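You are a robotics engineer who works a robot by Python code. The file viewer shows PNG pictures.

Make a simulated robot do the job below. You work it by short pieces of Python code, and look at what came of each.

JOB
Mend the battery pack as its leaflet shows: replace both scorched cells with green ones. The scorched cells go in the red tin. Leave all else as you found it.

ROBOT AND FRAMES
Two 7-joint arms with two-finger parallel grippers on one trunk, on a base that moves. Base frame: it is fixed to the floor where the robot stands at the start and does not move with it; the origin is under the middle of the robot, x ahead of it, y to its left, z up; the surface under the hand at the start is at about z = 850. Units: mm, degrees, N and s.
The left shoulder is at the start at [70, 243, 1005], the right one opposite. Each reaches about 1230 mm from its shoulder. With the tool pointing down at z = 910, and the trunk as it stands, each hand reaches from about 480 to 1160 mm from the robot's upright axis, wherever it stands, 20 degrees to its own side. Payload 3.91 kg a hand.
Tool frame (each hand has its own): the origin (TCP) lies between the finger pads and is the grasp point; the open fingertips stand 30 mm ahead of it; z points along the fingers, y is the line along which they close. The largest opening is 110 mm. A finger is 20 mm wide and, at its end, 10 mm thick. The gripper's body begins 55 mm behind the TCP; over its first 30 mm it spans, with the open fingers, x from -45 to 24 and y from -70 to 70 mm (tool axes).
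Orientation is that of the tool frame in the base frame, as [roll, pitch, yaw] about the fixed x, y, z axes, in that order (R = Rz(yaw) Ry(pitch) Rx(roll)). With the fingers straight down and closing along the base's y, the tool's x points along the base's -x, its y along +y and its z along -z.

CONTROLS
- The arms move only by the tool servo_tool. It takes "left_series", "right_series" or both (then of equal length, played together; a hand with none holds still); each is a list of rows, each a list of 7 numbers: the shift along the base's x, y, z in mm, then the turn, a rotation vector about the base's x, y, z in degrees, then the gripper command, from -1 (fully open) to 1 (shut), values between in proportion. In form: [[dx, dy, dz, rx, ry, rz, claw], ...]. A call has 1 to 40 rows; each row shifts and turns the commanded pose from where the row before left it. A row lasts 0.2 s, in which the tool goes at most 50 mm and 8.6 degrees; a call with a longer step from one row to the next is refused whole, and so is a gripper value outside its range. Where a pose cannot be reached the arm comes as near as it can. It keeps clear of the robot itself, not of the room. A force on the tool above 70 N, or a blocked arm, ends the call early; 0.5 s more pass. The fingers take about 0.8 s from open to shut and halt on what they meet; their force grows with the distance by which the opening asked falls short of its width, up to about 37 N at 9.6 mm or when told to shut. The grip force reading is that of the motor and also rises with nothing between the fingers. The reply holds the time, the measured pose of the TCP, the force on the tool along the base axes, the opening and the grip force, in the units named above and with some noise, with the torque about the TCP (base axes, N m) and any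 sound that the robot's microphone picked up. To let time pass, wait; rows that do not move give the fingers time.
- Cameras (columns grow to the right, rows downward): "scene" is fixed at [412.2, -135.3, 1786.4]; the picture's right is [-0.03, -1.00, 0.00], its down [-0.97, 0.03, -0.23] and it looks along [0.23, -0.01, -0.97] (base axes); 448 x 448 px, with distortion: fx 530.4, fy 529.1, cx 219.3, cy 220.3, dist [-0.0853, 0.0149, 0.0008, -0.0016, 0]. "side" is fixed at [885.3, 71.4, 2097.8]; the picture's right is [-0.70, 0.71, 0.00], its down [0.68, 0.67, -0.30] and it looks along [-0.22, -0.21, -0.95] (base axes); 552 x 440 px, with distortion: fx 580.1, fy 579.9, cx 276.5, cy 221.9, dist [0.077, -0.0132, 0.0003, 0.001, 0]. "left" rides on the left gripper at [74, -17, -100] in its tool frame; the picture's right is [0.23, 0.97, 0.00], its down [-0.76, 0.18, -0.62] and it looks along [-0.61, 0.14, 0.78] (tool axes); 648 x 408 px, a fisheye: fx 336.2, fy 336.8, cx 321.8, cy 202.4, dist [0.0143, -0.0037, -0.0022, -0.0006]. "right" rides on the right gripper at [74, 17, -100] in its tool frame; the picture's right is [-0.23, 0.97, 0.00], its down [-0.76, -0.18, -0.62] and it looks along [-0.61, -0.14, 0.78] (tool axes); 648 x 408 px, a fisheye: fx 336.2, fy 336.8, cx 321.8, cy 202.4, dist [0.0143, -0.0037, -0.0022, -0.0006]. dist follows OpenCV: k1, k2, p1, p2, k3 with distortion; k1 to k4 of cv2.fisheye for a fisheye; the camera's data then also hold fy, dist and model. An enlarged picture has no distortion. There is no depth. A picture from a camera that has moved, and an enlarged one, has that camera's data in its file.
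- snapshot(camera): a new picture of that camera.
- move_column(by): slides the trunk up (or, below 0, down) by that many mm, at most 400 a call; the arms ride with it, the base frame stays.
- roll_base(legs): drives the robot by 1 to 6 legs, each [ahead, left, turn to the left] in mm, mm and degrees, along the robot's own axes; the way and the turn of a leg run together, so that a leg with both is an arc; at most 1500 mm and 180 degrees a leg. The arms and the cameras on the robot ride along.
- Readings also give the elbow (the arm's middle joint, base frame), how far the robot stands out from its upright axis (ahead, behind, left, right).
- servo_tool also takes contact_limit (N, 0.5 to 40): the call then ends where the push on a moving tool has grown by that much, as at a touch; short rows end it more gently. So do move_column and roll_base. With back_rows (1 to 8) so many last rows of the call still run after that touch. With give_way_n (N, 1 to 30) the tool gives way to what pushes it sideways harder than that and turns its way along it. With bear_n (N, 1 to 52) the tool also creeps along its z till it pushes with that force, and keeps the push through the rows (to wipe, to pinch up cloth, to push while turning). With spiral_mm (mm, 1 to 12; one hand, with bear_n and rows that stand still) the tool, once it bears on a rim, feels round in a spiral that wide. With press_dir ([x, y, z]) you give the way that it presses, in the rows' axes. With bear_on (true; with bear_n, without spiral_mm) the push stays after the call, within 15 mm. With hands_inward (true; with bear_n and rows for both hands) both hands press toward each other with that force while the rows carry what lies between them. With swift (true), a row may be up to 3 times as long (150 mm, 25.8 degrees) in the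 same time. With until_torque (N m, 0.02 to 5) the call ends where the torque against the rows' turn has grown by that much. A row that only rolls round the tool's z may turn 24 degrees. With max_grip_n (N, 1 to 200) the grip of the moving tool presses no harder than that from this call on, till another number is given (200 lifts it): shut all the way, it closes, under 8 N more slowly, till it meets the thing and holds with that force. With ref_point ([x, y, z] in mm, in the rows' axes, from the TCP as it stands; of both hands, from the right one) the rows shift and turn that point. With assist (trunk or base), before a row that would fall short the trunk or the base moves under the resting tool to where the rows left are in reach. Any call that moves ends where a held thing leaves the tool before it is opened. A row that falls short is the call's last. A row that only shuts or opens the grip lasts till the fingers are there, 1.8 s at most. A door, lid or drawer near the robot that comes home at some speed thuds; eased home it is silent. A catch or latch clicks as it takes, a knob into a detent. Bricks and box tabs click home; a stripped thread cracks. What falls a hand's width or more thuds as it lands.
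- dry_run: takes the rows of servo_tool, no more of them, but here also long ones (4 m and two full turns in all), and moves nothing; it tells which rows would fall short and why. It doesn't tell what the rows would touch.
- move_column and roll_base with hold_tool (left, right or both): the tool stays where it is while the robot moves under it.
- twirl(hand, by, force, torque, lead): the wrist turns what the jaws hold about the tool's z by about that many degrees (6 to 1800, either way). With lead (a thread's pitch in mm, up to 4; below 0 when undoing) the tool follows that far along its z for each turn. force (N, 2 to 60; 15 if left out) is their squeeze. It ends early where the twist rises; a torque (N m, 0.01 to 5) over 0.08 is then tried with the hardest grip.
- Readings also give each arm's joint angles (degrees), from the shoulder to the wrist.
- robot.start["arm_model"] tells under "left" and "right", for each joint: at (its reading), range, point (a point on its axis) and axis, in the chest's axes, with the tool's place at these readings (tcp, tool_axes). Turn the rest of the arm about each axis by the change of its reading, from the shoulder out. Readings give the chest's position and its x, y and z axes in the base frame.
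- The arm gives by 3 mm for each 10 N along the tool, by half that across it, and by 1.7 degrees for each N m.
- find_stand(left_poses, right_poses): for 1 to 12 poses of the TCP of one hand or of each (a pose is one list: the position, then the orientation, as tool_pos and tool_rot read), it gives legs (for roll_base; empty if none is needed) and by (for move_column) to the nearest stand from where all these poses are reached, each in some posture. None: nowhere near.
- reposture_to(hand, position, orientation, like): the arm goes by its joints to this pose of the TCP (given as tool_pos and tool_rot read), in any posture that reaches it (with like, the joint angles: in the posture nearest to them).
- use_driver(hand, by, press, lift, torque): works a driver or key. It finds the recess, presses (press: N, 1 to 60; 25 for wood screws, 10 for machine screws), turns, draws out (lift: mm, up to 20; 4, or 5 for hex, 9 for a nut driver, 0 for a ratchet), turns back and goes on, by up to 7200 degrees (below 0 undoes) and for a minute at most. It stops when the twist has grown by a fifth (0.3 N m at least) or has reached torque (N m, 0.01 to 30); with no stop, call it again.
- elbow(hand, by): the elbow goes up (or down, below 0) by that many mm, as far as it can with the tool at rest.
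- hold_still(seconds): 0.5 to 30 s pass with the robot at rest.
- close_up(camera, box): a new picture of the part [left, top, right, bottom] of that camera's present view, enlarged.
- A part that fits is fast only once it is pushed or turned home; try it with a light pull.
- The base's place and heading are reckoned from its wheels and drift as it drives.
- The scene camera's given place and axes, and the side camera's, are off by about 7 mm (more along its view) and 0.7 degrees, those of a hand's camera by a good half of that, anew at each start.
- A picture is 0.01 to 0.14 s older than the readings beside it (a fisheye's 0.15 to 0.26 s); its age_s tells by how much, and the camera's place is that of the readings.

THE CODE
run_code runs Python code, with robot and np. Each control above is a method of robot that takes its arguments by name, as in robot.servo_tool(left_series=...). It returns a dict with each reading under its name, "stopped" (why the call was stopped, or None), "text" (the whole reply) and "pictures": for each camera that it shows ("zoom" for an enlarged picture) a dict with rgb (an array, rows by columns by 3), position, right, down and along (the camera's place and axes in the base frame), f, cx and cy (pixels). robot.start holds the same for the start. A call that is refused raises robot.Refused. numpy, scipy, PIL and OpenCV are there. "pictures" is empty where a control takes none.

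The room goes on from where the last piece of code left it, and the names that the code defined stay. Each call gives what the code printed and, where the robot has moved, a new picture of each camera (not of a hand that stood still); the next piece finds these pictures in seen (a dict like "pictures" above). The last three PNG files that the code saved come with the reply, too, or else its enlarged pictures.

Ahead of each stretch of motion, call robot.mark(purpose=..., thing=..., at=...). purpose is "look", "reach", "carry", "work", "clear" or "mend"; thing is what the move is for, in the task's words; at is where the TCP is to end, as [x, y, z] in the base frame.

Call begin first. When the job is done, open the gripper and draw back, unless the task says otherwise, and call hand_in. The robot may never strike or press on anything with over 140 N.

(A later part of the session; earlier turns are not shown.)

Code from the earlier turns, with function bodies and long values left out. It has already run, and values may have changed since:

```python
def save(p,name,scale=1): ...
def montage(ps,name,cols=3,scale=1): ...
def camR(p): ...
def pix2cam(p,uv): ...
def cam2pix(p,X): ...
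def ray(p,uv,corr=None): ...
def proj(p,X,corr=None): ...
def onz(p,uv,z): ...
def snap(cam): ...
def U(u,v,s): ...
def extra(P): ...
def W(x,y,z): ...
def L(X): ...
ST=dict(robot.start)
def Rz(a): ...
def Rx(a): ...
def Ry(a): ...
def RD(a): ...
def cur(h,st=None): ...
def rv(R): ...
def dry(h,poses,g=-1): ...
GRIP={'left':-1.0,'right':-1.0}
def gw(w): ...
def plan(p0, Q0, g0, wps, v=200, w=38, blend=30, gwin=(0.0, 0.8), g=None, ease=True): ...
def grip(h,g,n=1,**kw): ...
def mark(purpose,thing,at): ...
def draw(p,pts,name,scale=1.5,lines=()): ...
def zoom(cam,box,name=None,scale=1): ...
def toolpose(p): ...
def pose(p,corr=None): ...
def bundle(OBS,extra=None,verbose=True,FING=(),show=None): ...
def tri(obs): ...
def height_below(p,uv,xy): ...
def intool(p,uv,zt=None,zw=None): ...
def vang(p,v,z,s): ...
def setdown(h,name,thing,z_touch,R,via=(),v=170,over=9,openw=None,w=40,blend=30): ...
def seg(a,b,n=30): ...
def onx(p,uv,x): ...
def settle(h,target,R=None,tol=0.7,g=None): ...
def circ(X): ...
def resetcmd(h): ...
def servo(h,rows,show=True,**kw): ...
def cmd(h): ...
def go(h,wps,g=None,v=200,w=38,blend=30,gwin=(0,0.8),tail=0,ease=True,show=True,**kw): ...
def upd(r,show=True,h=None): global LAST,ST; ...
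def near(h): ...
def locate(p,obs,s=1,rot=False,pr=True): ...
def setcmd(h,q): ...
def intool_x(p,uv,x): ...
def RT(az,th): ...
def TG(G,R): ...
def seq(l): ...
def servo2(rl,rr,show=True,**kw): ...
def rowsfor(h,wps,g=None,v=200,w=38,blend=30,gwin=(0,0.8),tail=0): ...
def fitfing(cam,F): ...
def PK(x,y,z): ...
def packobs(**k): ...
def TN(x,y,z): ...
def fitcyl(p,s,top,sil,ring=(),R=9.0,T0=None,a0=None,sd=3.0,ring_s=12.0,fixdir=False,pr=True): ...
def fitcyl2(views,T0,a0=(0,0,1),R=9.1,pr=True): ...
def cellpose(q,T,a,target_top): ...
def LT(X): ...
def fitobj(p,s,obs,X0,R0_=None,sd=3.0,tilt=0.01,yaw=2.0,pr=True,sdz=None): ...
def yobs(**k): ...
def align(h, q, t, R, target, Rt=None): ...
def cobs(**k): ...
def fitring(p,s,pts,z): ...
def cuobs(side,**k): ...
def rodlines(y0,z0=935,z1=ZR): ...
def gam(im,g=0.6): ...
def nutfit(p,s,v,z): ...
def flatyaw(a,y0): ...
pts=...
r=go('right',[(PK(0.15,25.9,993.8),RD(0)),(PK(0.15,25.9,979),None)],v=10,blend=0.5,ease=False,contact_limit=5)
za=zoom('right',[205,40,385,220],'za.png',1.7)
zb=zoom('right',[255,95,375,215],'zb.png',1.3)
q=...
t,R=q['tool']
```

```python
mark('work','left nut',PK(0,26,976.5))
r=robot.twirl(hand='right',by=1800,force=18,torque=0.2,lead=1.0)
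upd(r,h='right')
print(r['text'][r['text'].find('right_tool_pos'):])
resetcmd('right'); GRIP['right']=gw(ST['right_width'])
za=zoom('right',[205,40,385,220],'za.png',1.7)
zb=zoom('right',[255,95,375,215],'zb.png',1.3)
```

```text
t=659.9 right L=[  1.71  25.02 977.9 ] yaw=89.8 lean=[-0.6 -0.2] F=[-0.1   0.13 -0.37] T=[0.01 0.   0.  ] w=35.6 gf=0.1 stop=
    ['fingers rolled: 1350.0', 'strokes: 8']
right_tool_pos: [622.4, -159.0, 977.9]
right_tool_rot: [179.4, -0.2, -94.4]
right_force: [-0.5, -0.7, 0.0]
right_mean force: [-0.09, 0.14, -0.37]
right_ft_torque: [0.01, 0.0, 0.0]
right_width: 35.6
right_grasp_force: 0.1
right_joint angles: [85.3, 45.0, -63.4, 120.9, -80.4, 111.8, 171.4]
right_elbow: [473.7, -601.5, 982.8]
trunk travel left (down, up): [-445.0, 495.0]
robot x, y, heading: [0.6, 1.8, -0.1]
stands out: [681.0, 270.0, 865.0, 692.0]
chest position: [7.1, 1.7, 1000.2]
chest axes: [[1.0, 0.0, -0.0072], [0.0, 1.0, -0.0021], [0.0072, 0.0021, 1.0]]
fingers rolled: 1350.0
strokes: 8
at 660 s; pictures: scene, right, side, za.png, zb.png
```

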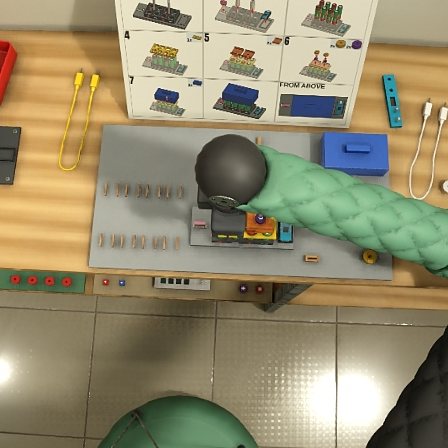

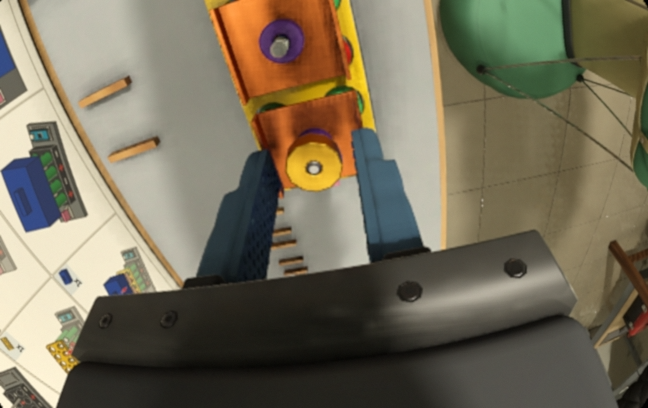

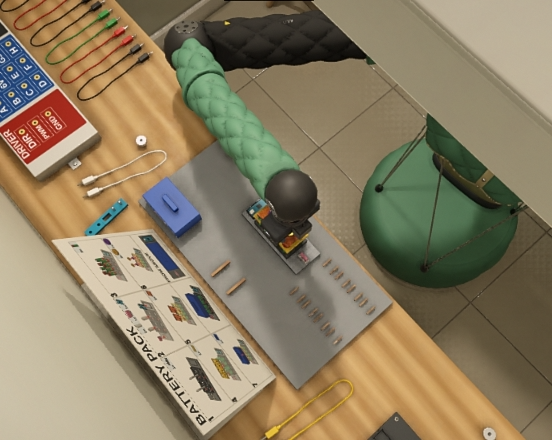

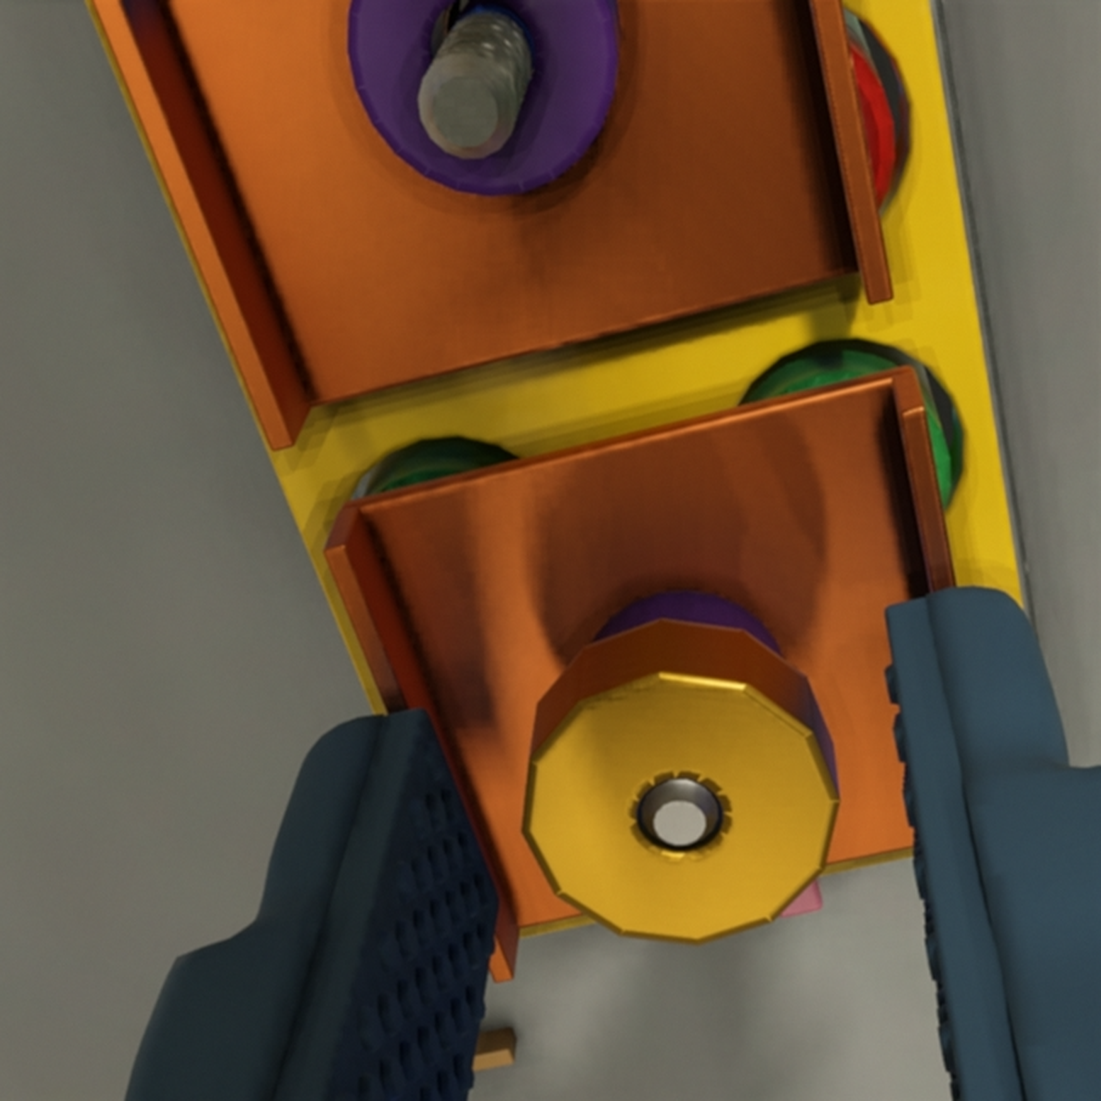

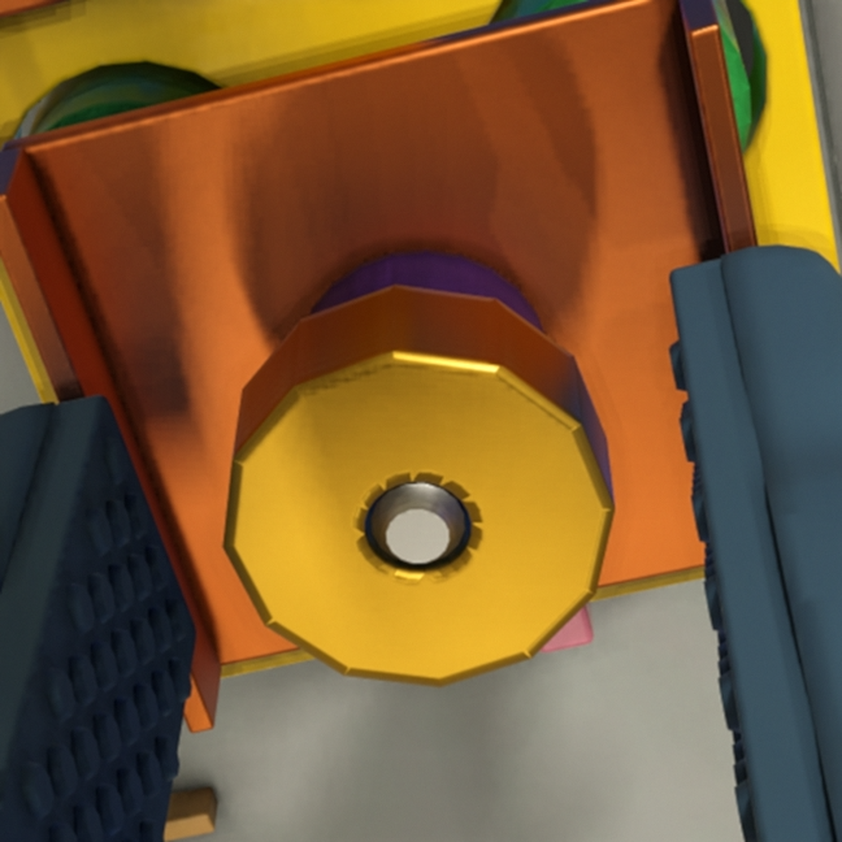

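```python
r=robot.elbow(hand='right',by=150); upd(r,h='right')
print(ST['right_joint angles'],ST['right_elbow'])
r=robot.twirl(hand='right',by=720,force=18,torque=0.2,lead=1.0)
upd(r,h='right')
print(r['text'][r['text'].find('right_tool_pos'):])
resetcmd('right'); GRIP['right']=gw(ST['right_width'])
za=zoom('right',[205,40,385,220],'za.png',1.7)
zb=zoom('right',[255,95,375,215],'zb.png',1.3)
```

```text
t=661.8 right L=[  2.12  24.85 977.5 ] yaw=89.8 lean=[-0.6 -0.2] F=[-0.47 -0.44  0.5 ] T=[-0.    0.01  0.  ] w=35.6 gf=0.0 stop=
[107.9, 48.7, -90.6, 120.9, -73.0, 95.1, 167.3] [438.8, -624.7, 1118.4]
t=683.8 right L=[  2.55  24.48 976.4 ] yaw=-174.6 lean=[-0.66 -0.46] F=[-0.11  0.12 -0.07] T=[-0.02  0.02  0.01] w=35.7 gf=0.0 stop=the twist at the wrist rose to the torque asked for
    ['fingers rolled: 125.0', 'strokes: 3', 'stopped: the twist at the wrist rose to the torque asked for']
right_tool_pos: [623.2, -159.6, 976.4]
right_tool_rot: [179.6, 0.7, 1.2]
right_force: [-0.3, -0.5, 0.3]
right_mean force: [-0.1, 0.13, -0.07]
right_ft_torque: [-0.02, 0.02, 0.01]
right_width: 35.7
right_grasp_force: 0.0
right_joint angles: [94.3, 47.5, -74.7, 120.9, -77.4, 104.7, 74.3]
right_elbow: [462.0, -621.0, 1044.4]
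trunk travel left (down, up): [-447.0, 493.0]
robot x, y, heading: [0.6, 1.8, -0.1]
stands out: [725.0, 270.0, 865.0, 702.0]
chest position: [5.8, 2.0, 1001.9]
chest axes: [[1.0, 0.0, -0.0071], [0.0, 1.0, -0.002], [0.0071, 0.002, 1.0]]
fingers rolled: 125.0
strokes: 3
stopped: the twist at the wrist rose to the torque asked for
at 684 s; pictures: scene, right, side, za.png, zb.png
```

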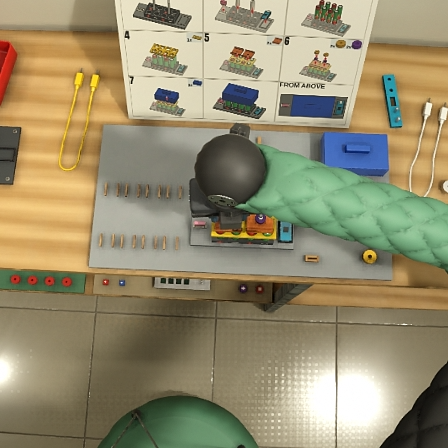

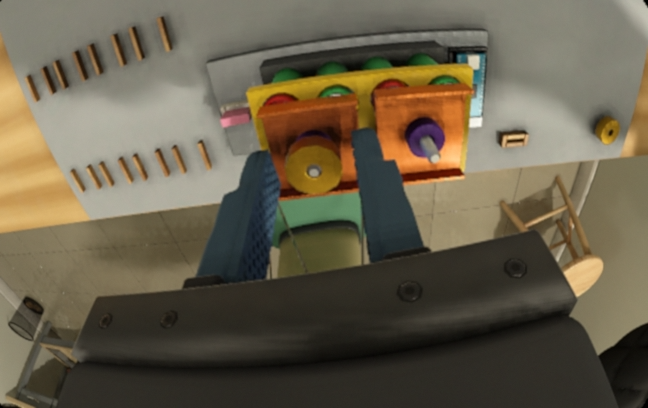

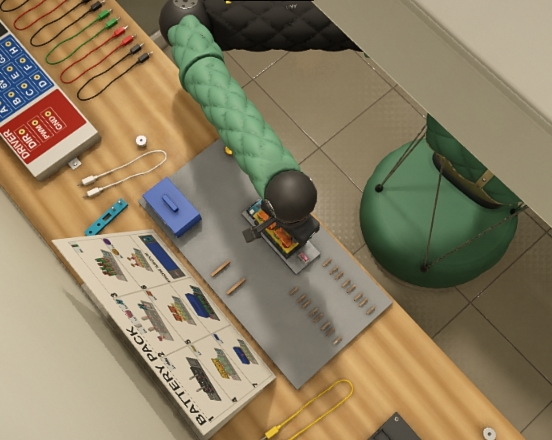

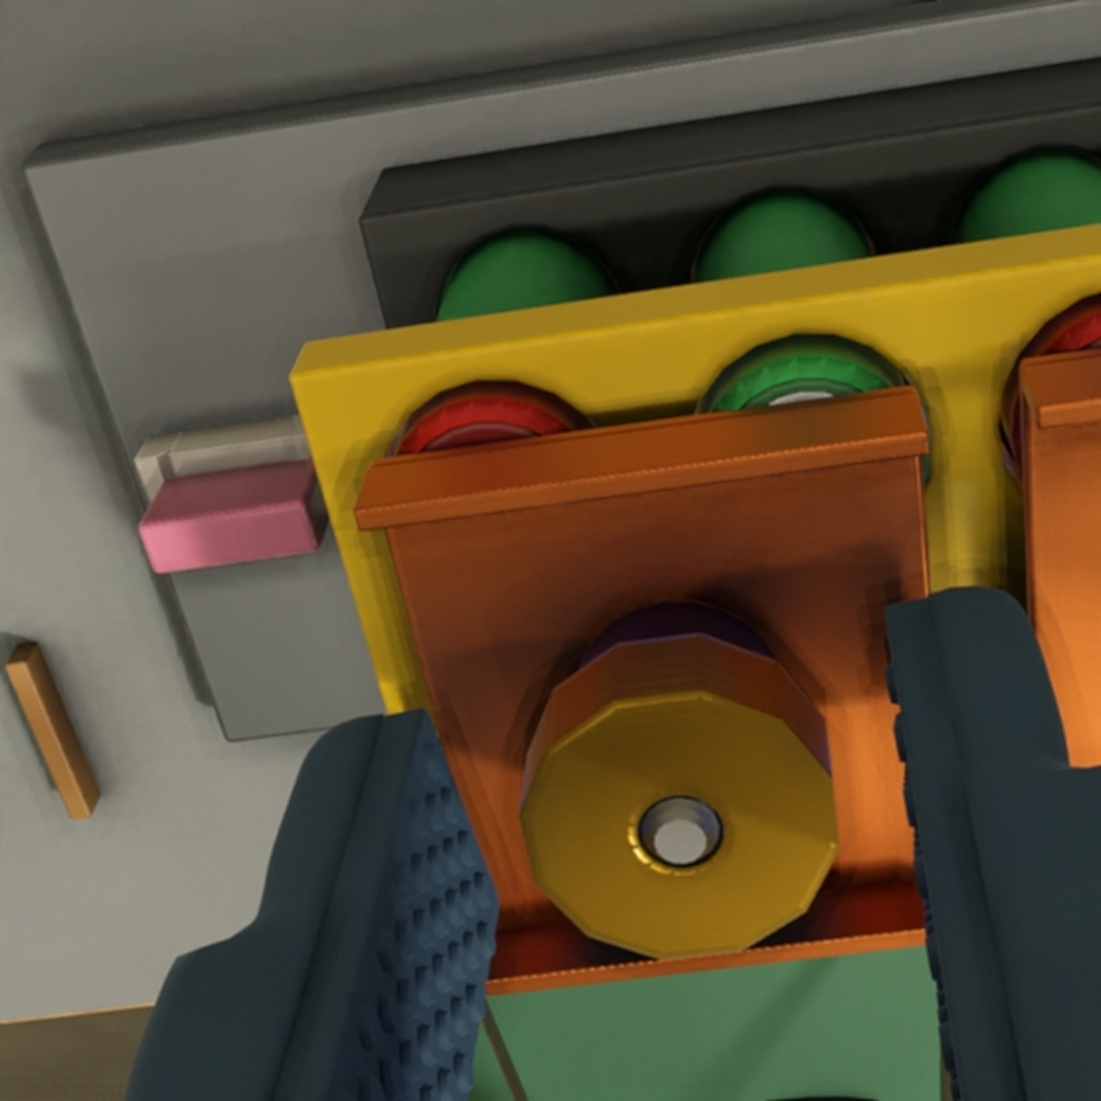

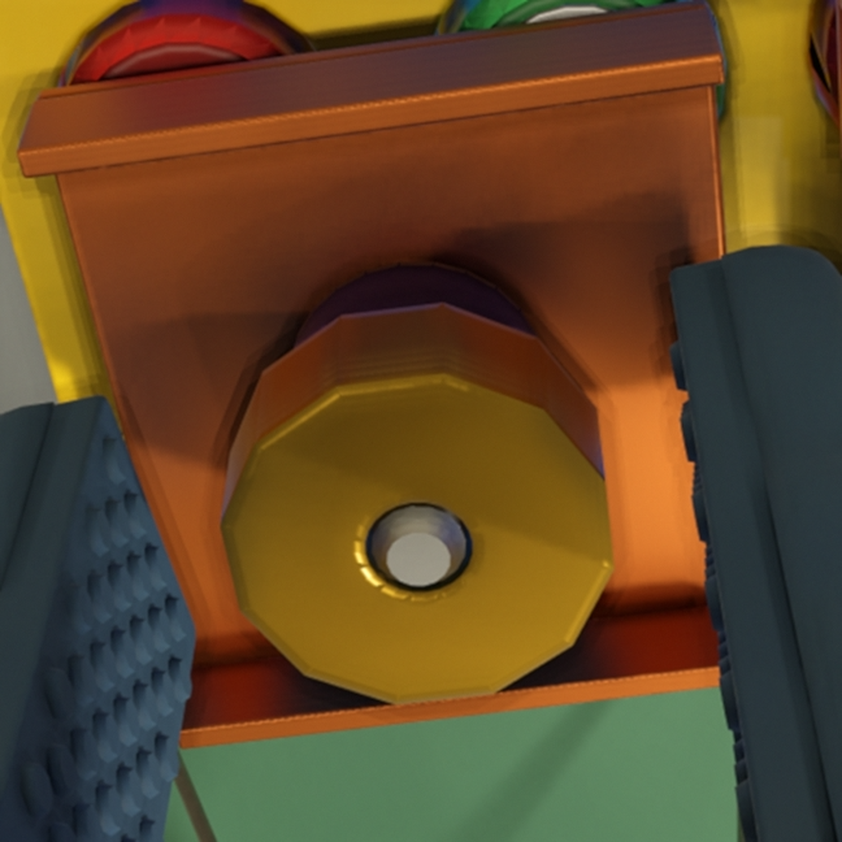

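```python
q=locate(za, packobs(rL=(680,843),bFL=(361,218))+cuobs('L',FL=(356,512),FR=(928,434))+cuobs('R',FL=(1039,405)),1.7,rot=True)
zs=zoom('scene',[345,232,395,282],'zs.png',1.0)
zr=zoom('right',[580,100,640,160],'zr.png',1.0)
def yel(p):
    a=p['rgb'].astype(int); m=(a[...,0]>120)&(a[...,2]<0.45*a[...,0])&(a[...,1]>0.62*a[...,0])
    ys,xs=np.nonzero(m); return xs.mean(),ys.mean(),m.sum()
print(yel(zs),yel(zr), zs['rgb'].shape)
```

```text
true tool [  1.21  25.72 976.2 ] minus reading [-1.34  1.24 -0.2 ] rot [0.04 0.22 0.07] res [1.82 0.49 1.66 1.29 7.06]
(np.float64(207.7674727358938), np.float64(237.49160739687056), np.int64(10545)) (np.float64(465.34901897369554), np.float64(312.776681759379), np.int64(18552)) (448, 448, 3)
at 684 s; pictures: zs.png, zr.png
```

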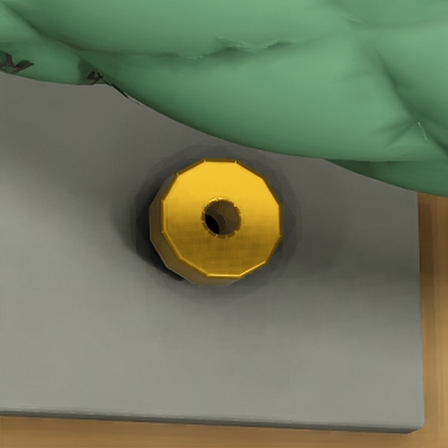

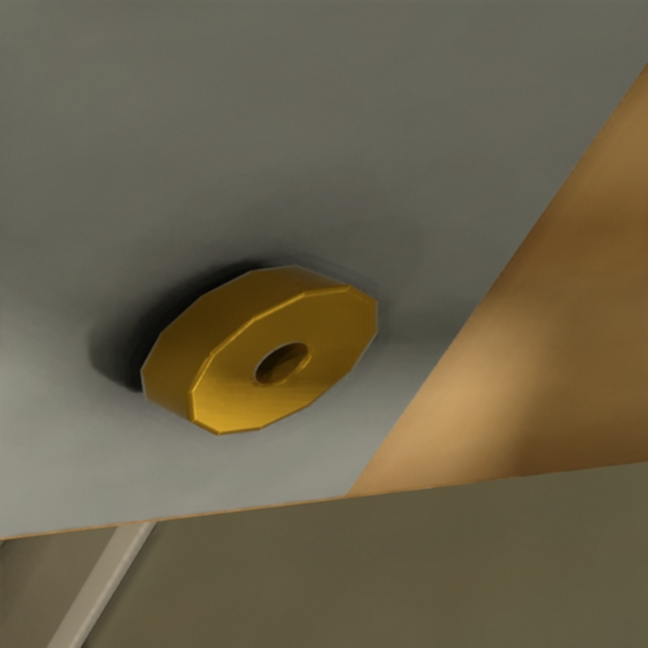

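```python
print(L(onz(zs,(221,218),874.2)), L(onz(zr,(283,363),874.2)))
near('right')
wps=[(PK(0,26,1003),None),(W(-20,-70,1003),None),(W(-43.3,-226.4,960),RD(180)),(W(-43.3,-226.4,910),None)]
rows=rowsfor('right',wps,v=200,tail=2)
rows=rows[0] if isinstance(rows,tuple) else rows
print(len(rows)); 
print(robot.dry_run(right_series=[list(map(float,x)) for x in rows])['text'][-500:])
print(np.round(np.array(rows),1))
```

```text
[ -43.5 -226.   874.2] [ -40.64 -227.02  874.2 ]
12
every row is in reach
[[ -1.3  -1.3  13.    0.    0.    0.    0.4]
 [ -6.9 -20.1  13.2   0.    0.    0.    0.4]
 [-11.3 -38.1   0.3   0.    0.    0.    0.4]
 [-10.7 -38.5  -2.8   0.   -0.   -0.1   0.4]
 [ -8.9 -38.   -9.3   0.1  -0.2  -1.4   0.4]
 [ -8.5 -37.8 -10.5   0.1  -0.2  -1.3   0.4]
 [ -8.5 -37.8 -10.5   0.1  -0.2  -1.3   0.4]
 [ -7.1 -31.4 -20.7   0.1  -0.2  -1.2   0.4]
 [ -0.9  -3.9 -25.9   0.    0.    0.    0.4]
 [  0.    0.  -13.2   0.    0.    0.    0.4]
 [  0.    0.    0.    0.    0.    0.    0.4]
 [  0.    0.    0.    0.    0.    0.    0.4]]
at 684 s; pictures: scene, side
```

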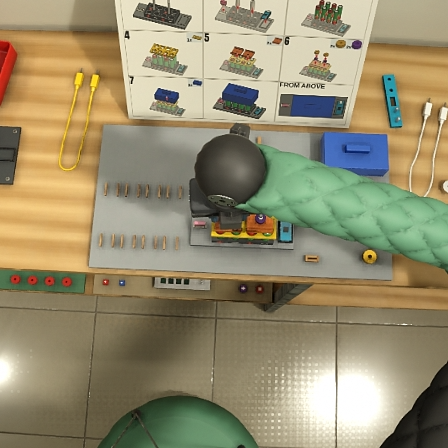

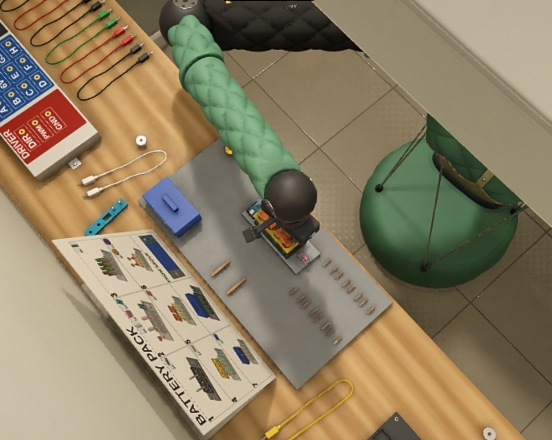

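```python
setcmd('right',q)
mark('reach','right nut',W(-43.4,-226.2,894.5))
wps=[(PK(0.3,26.3,1012),None),(W(-20,-70,1008),None),(W(-43.4,-226.2,955),RD(180)),(W(-43.4,-226.2,911),None)]
r=go('right',wps,g=gw(35),v=170,blend=16,tail=2)
zn=zoom('right',[255,85,375,205],'zn.png',1.5)
print(ST['right_joint angles'],ST['right_elbow'])
```

```text
t=686.7 right L=[ -42.49 -226.59  911.9 ] yaw=-179.6 lean=[0.1 0.2] F=[ 0.01 -0.18  0.08] T=[ 0.   -0.01 -0.02] w=35.7 gf=0.1 stop=
    off cmd [ 0.91 -0.39  0.9 ]
[95.3, 78.4, -82.5, 128.3, -81.5, 99.0, 54.6] [212.7, -764.9, 1020.8]
at 687 s; pictures: scene, right, side, zn.png
```

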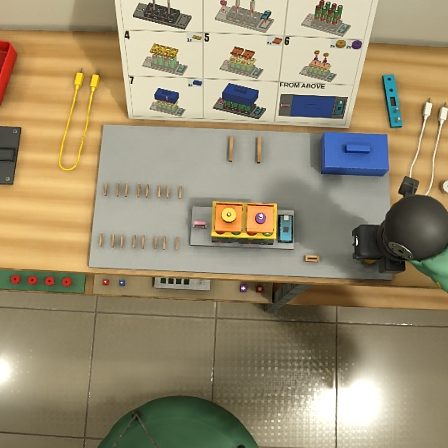

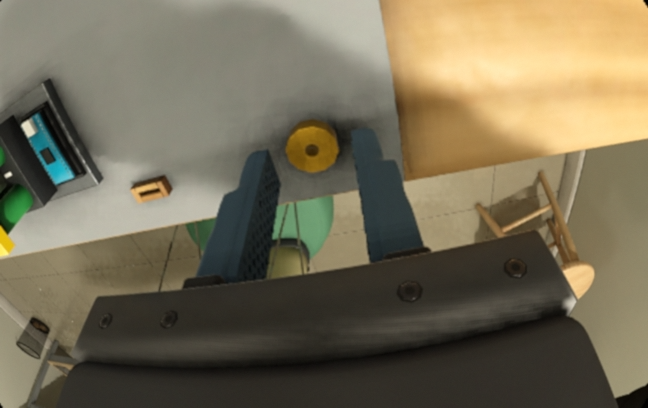

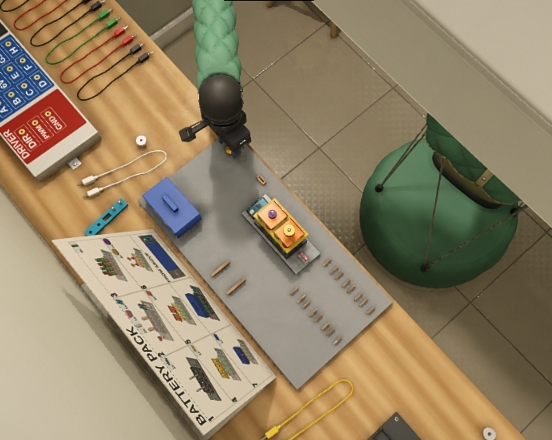

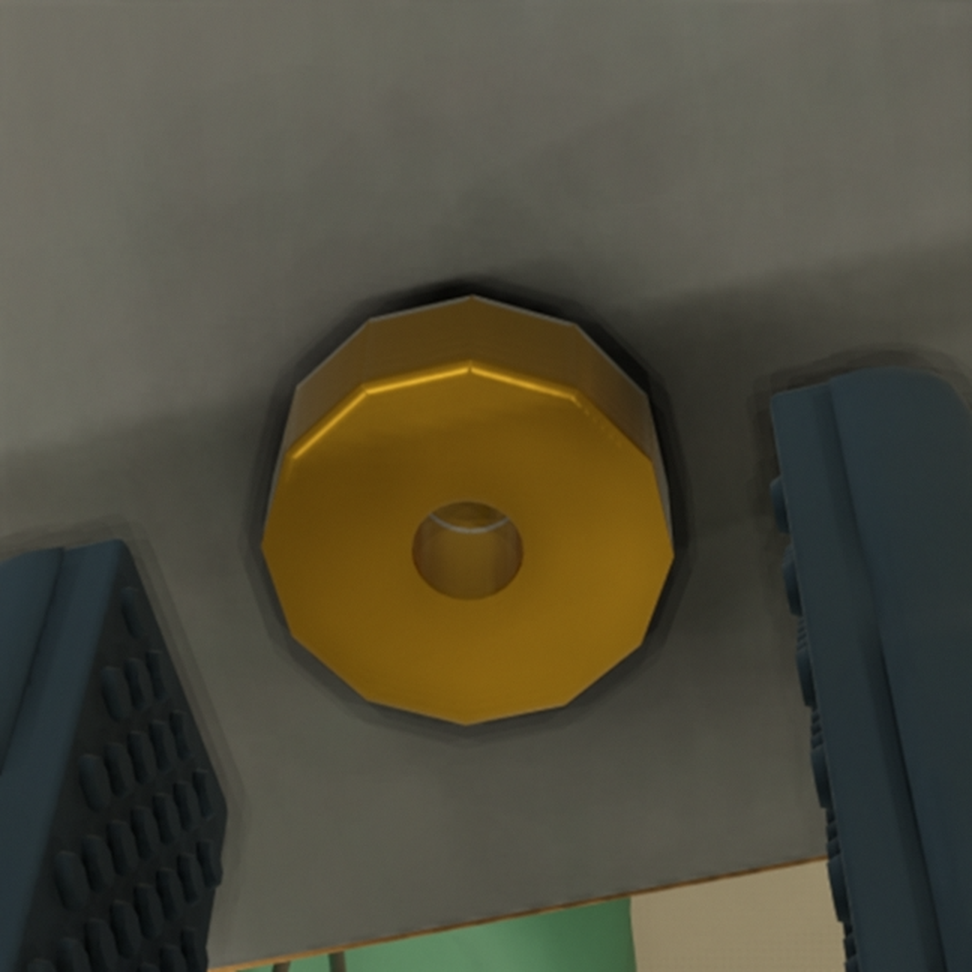

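```python
V=[(470,363),(578,393),(652,460),(674,553),(644,643),(566,706),(467,725),(366,699),(291,637),(262,546),(287,455),(364,388)]
res=nutfit(zn,1.5,V,874.2)
print(res)
print('hole',L(onz(zn,U(468,551,1.5),874.2)), intool(zn,U(468,551,1.5),zw=874.2), L(zn['tool'][0]))
try: print(flatyaw(res[-1] if not isinstance(res[-1],np.ndarray) else res[1],180))
except Exception as e: print(e)
```

```text
(array([ 560.31, -405.5 ,  874.2 ]), np.float64(12.43544291841884), np.float64(-14.336526668709643))
hole [ -42.01 -225.36  874.2 ] [ 0.42 -1.1  37.7 ] [ -42.49 -226.59  911.9 ]
180.66347333129033
at 687 s; pictures: none, as the robot has not moved
```

```python
setcmd('right',zn)
c=res[0]
r=go('right',[(np.array([c[0],c[1],894.5]),RD(180.6))],g=gw(32),v=45)
r=grip('right',1.0,max_grip_n=18)
zb=zoom('right',[255,95,375,215],'zb.png',1.3)
```

```text
t=687.7 right L=[ -42.75 -225.71  893.8 ] yaw=-179.6 lean=[-0.   0.1] F=[-0.88 -0.27  0.2 ] T=[ 0.01  0.03 -0.02] w=32.7 gf=0.1 stop=
    off cmd [-0.58 -0.34 -0.7 ]
t=689.1 right L=[ -42.97 -225.43  894.3 ] yaw=-179.7 lean=[-0.1 -0.2] F=[ 0.11 -0.03  0.2 ] T=[-0.02  0.02  0.  ] w=23.4 gf=17.0 stop=
    off cmd [-0.73 -0.01 -0.11]
at 689 s; pictures: scene, right, side, zb.png
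```

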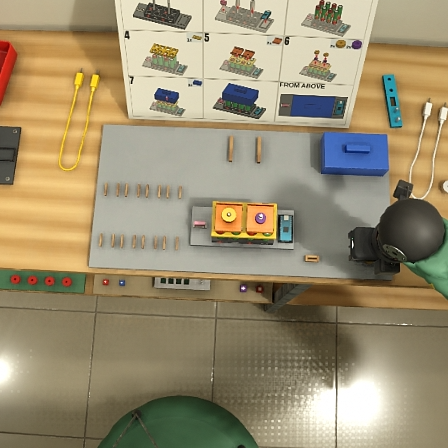

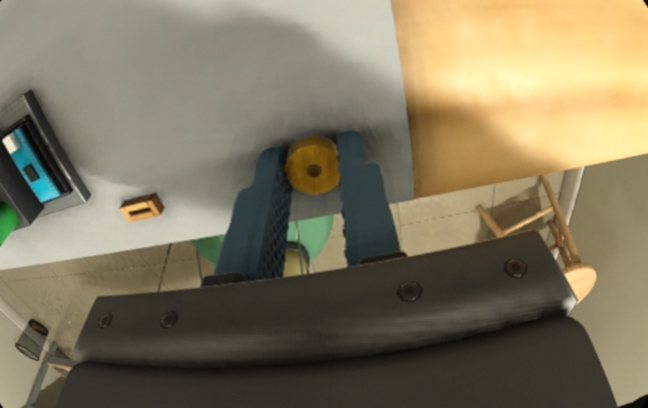

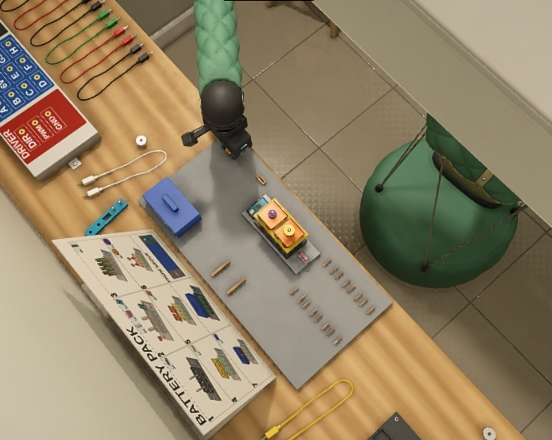

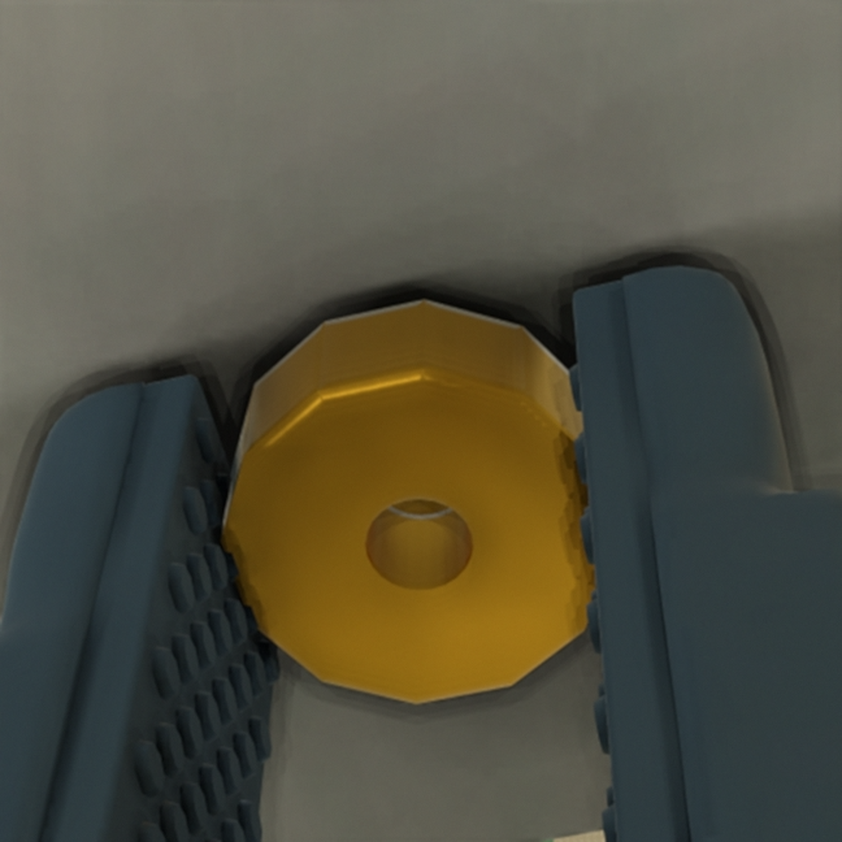

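```python
mark('carry','right nut',PK(0,-26,981))
p0=cmd('right')[0]
wps=[(p0+np.array([0,0,45]),None),(W(-18,-120,1012),RD(180)),(PK(0,-26,1018),None),(PK(0,-26,997.5),None)]
r=go('right',wps,v=160,blend=20,tail=2)
za=zoom('right',[205,40,385,220],'za.png',1.7)
zb=zoom('right',[255,95,375,215],'zb.png',1.3)
print(ST['right_joint angles'],ST['right_elbow'])
```

```text
t=692.1 right L=[  1.36 -26.24 995.6 ] yaw=179.7 lean=[ 0.2 -0.3] F=[ 0.25  0.05 -0.56] T=[0.04 0.   0.  ] w=23.4 gf=17.0 stop=
    off cmd [ 0.51  0.41 -1.9 ]
[101.6, 53.8, -80.8, 121.8, -74.8, 101.9, 74.6] [411.6, -657.3, 1077.1]
at 692 s; pictures: scene, right, side, za.png, zb.png
```

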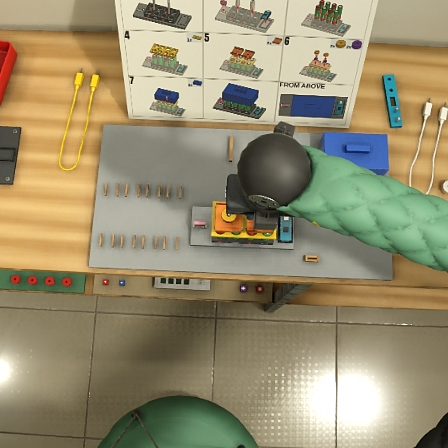

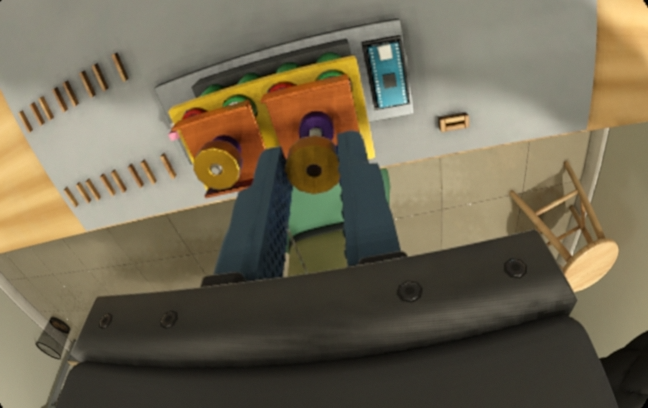

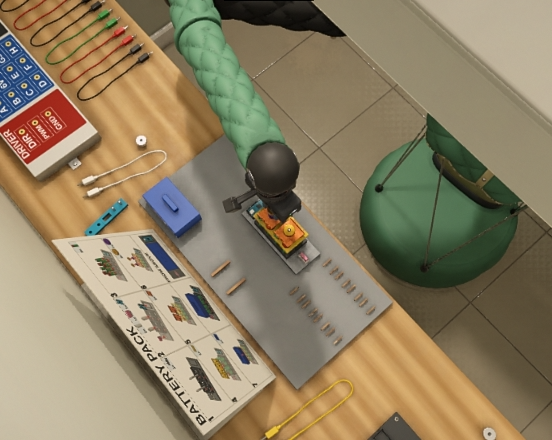

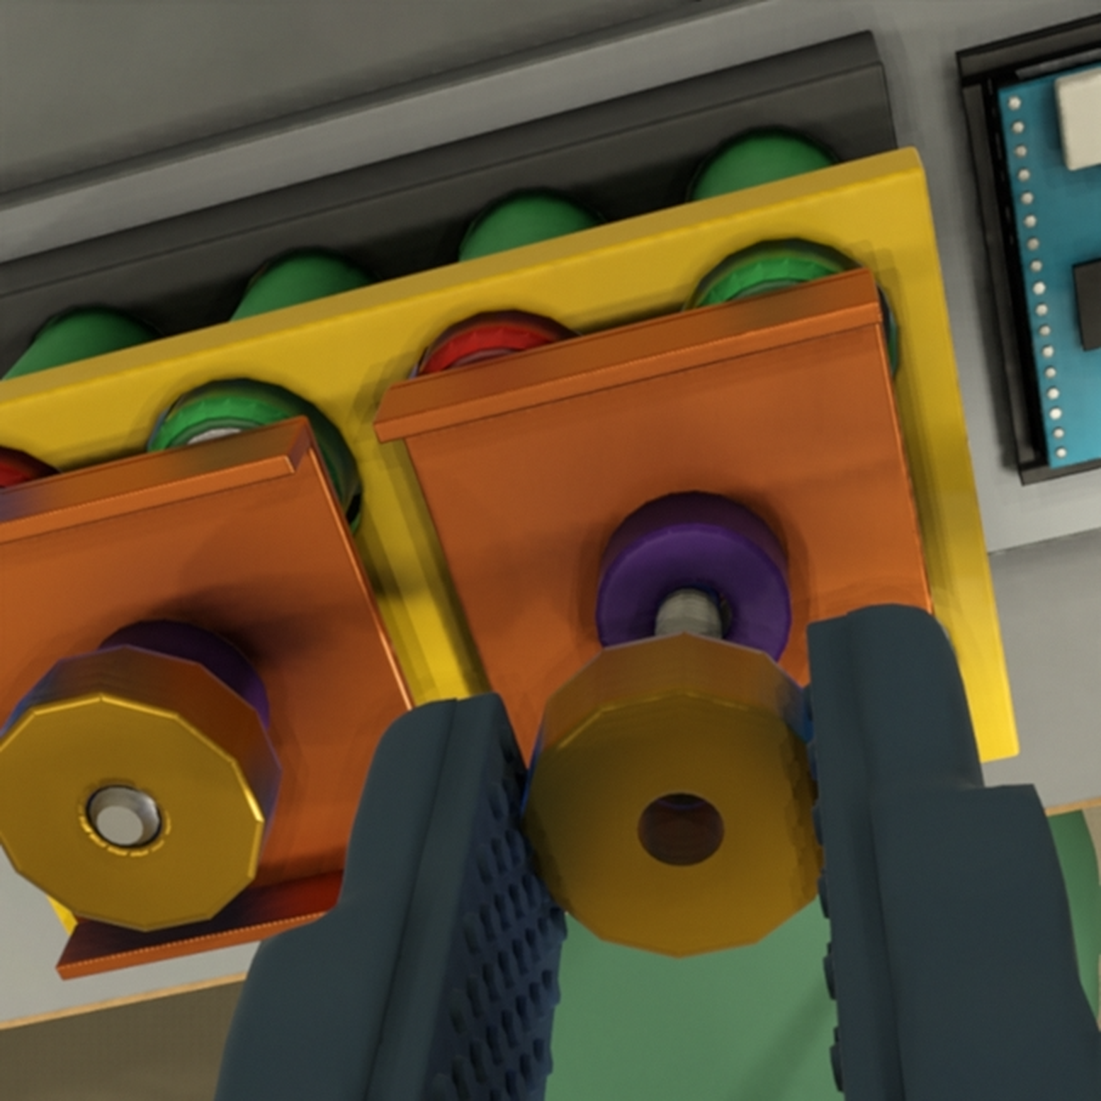

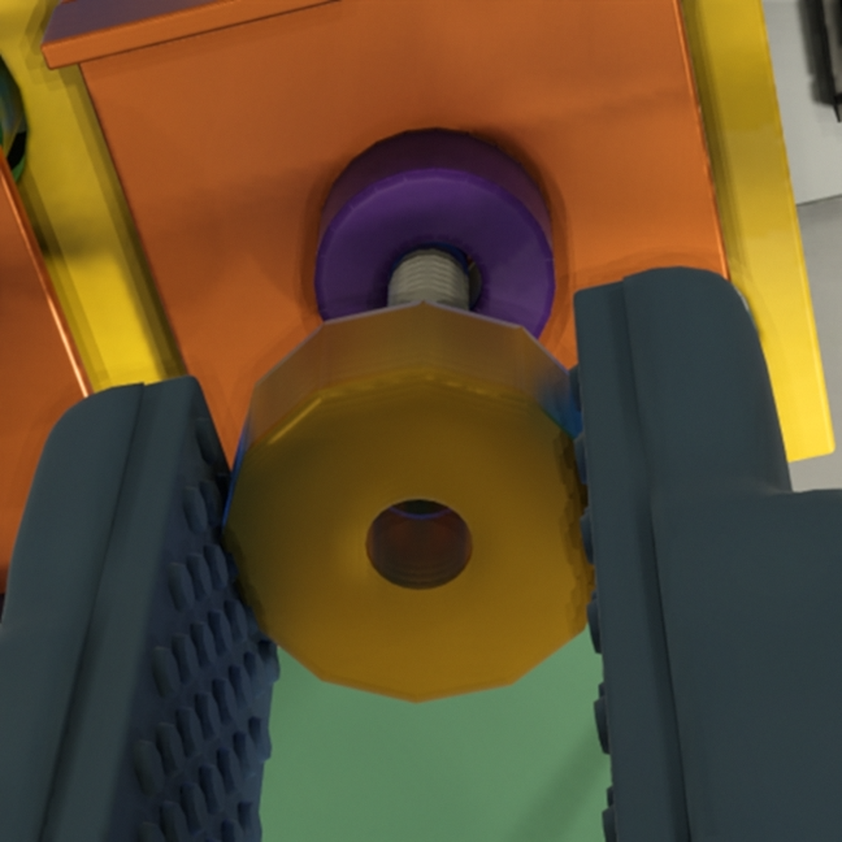

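```python
q=locate(za, packobs(rL=(118,824),bFR=(882,62))+cuobs('R',FL=(374,424),FR=(879,302))+cuobs('L',FR=(288,456),NL=(56,968)),1.7)
t,R=q['tool']
h=intool(zb,U(419,544,1.3),zt=20.2); print(h)
print(L(t+R@h)-L(PK(0,-26,0)))
pts=[PK(0,-26,z) for z in (942.5,946,950,957.7)]+[PK(0,26,957.7)]+[t+R@np.array([h[0],h[1],zz]) for zz in (20.2,35,t[2]-942.5)]
draw(q,pts,'d1.png',1.7)
```

```text
true tool [ -0.85 -25.59 995.87] minus reading [-2.21  0.66  0.27] rot [-0. -0.  0.] res [2.14 2.11 2.42 1.29 5.53 7.38]
[ 0.02  0.05 20.2 ]
[ -1.61   0.9  975.67]
at 692 s; pictures: d1.png
```

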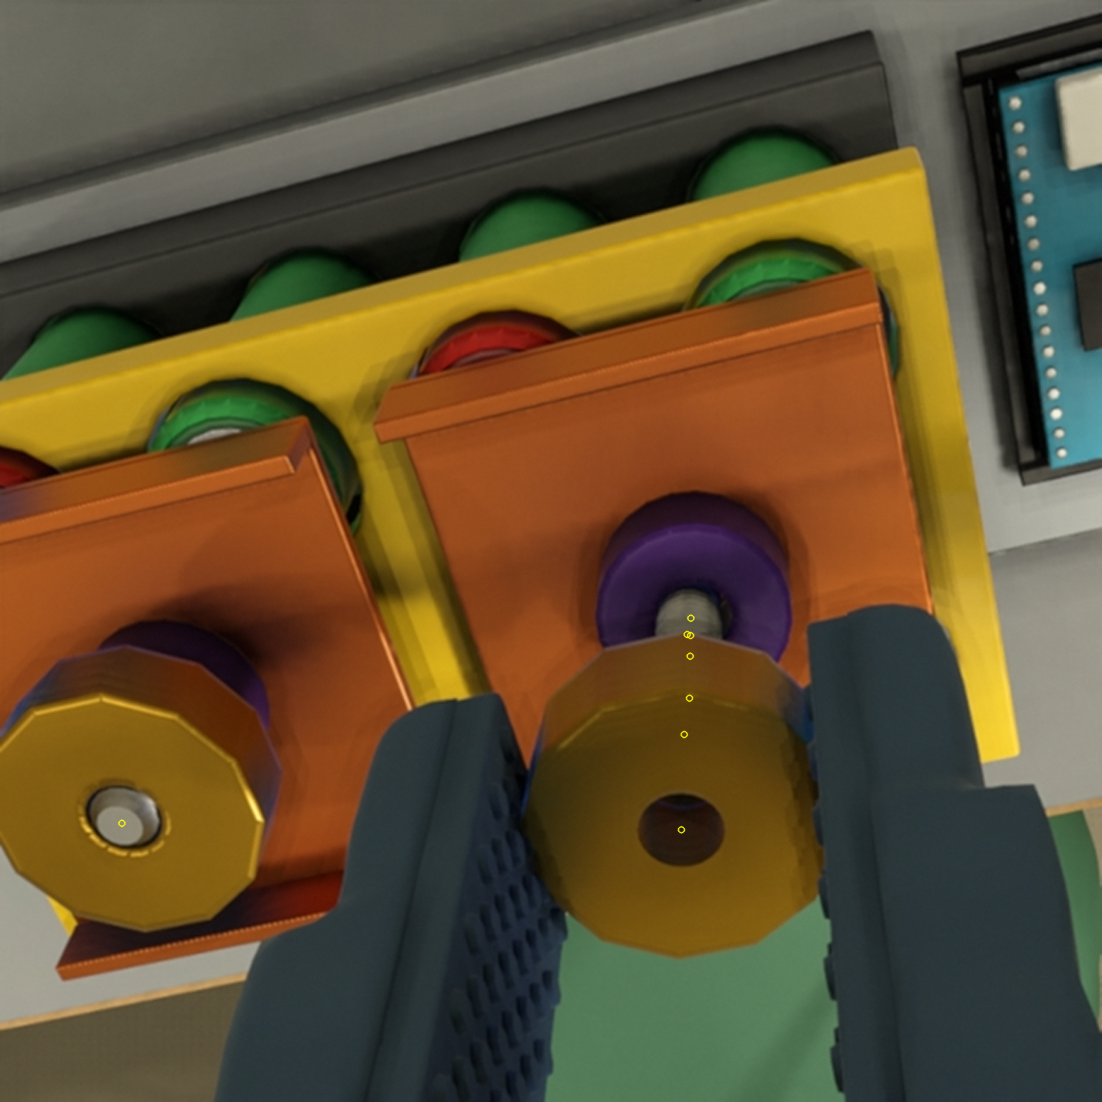

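```python
setcmd('right',q)
r=go('right',[(PK(0,-26,994.5),RD(180)),(PK(0,-26,979),None)],v=9,blend=0.5,ease=False,contact_limit=5)
print(r.get('heard'), r['stopped'])
za=zoom('right',[205,40,385,220],'za.png',1.7)
zb=zoom('right',[255,95,375,215],'zb.png',1.3)
```

```text
t=695.0 right L=[  1.48 -27.84 980.7 ] yaw=-179.6 lean=[0.1 0.3] F=[-0.94  0.53  0.2 ] T=[-0.01 -0.03  0.01] w=22.5 gf=17.5 stop=stopped in row 10 (right hand): the force on the tool changed by as much as was asked; the commanded pose now 
None stopped in row 10 (right hand): the force on the tool changed by as much as was asked; the commanded pose now lies on the row's line, as far along as the tool got
at 695 s; pictures: scene, right, side, za.png, zb.png
```

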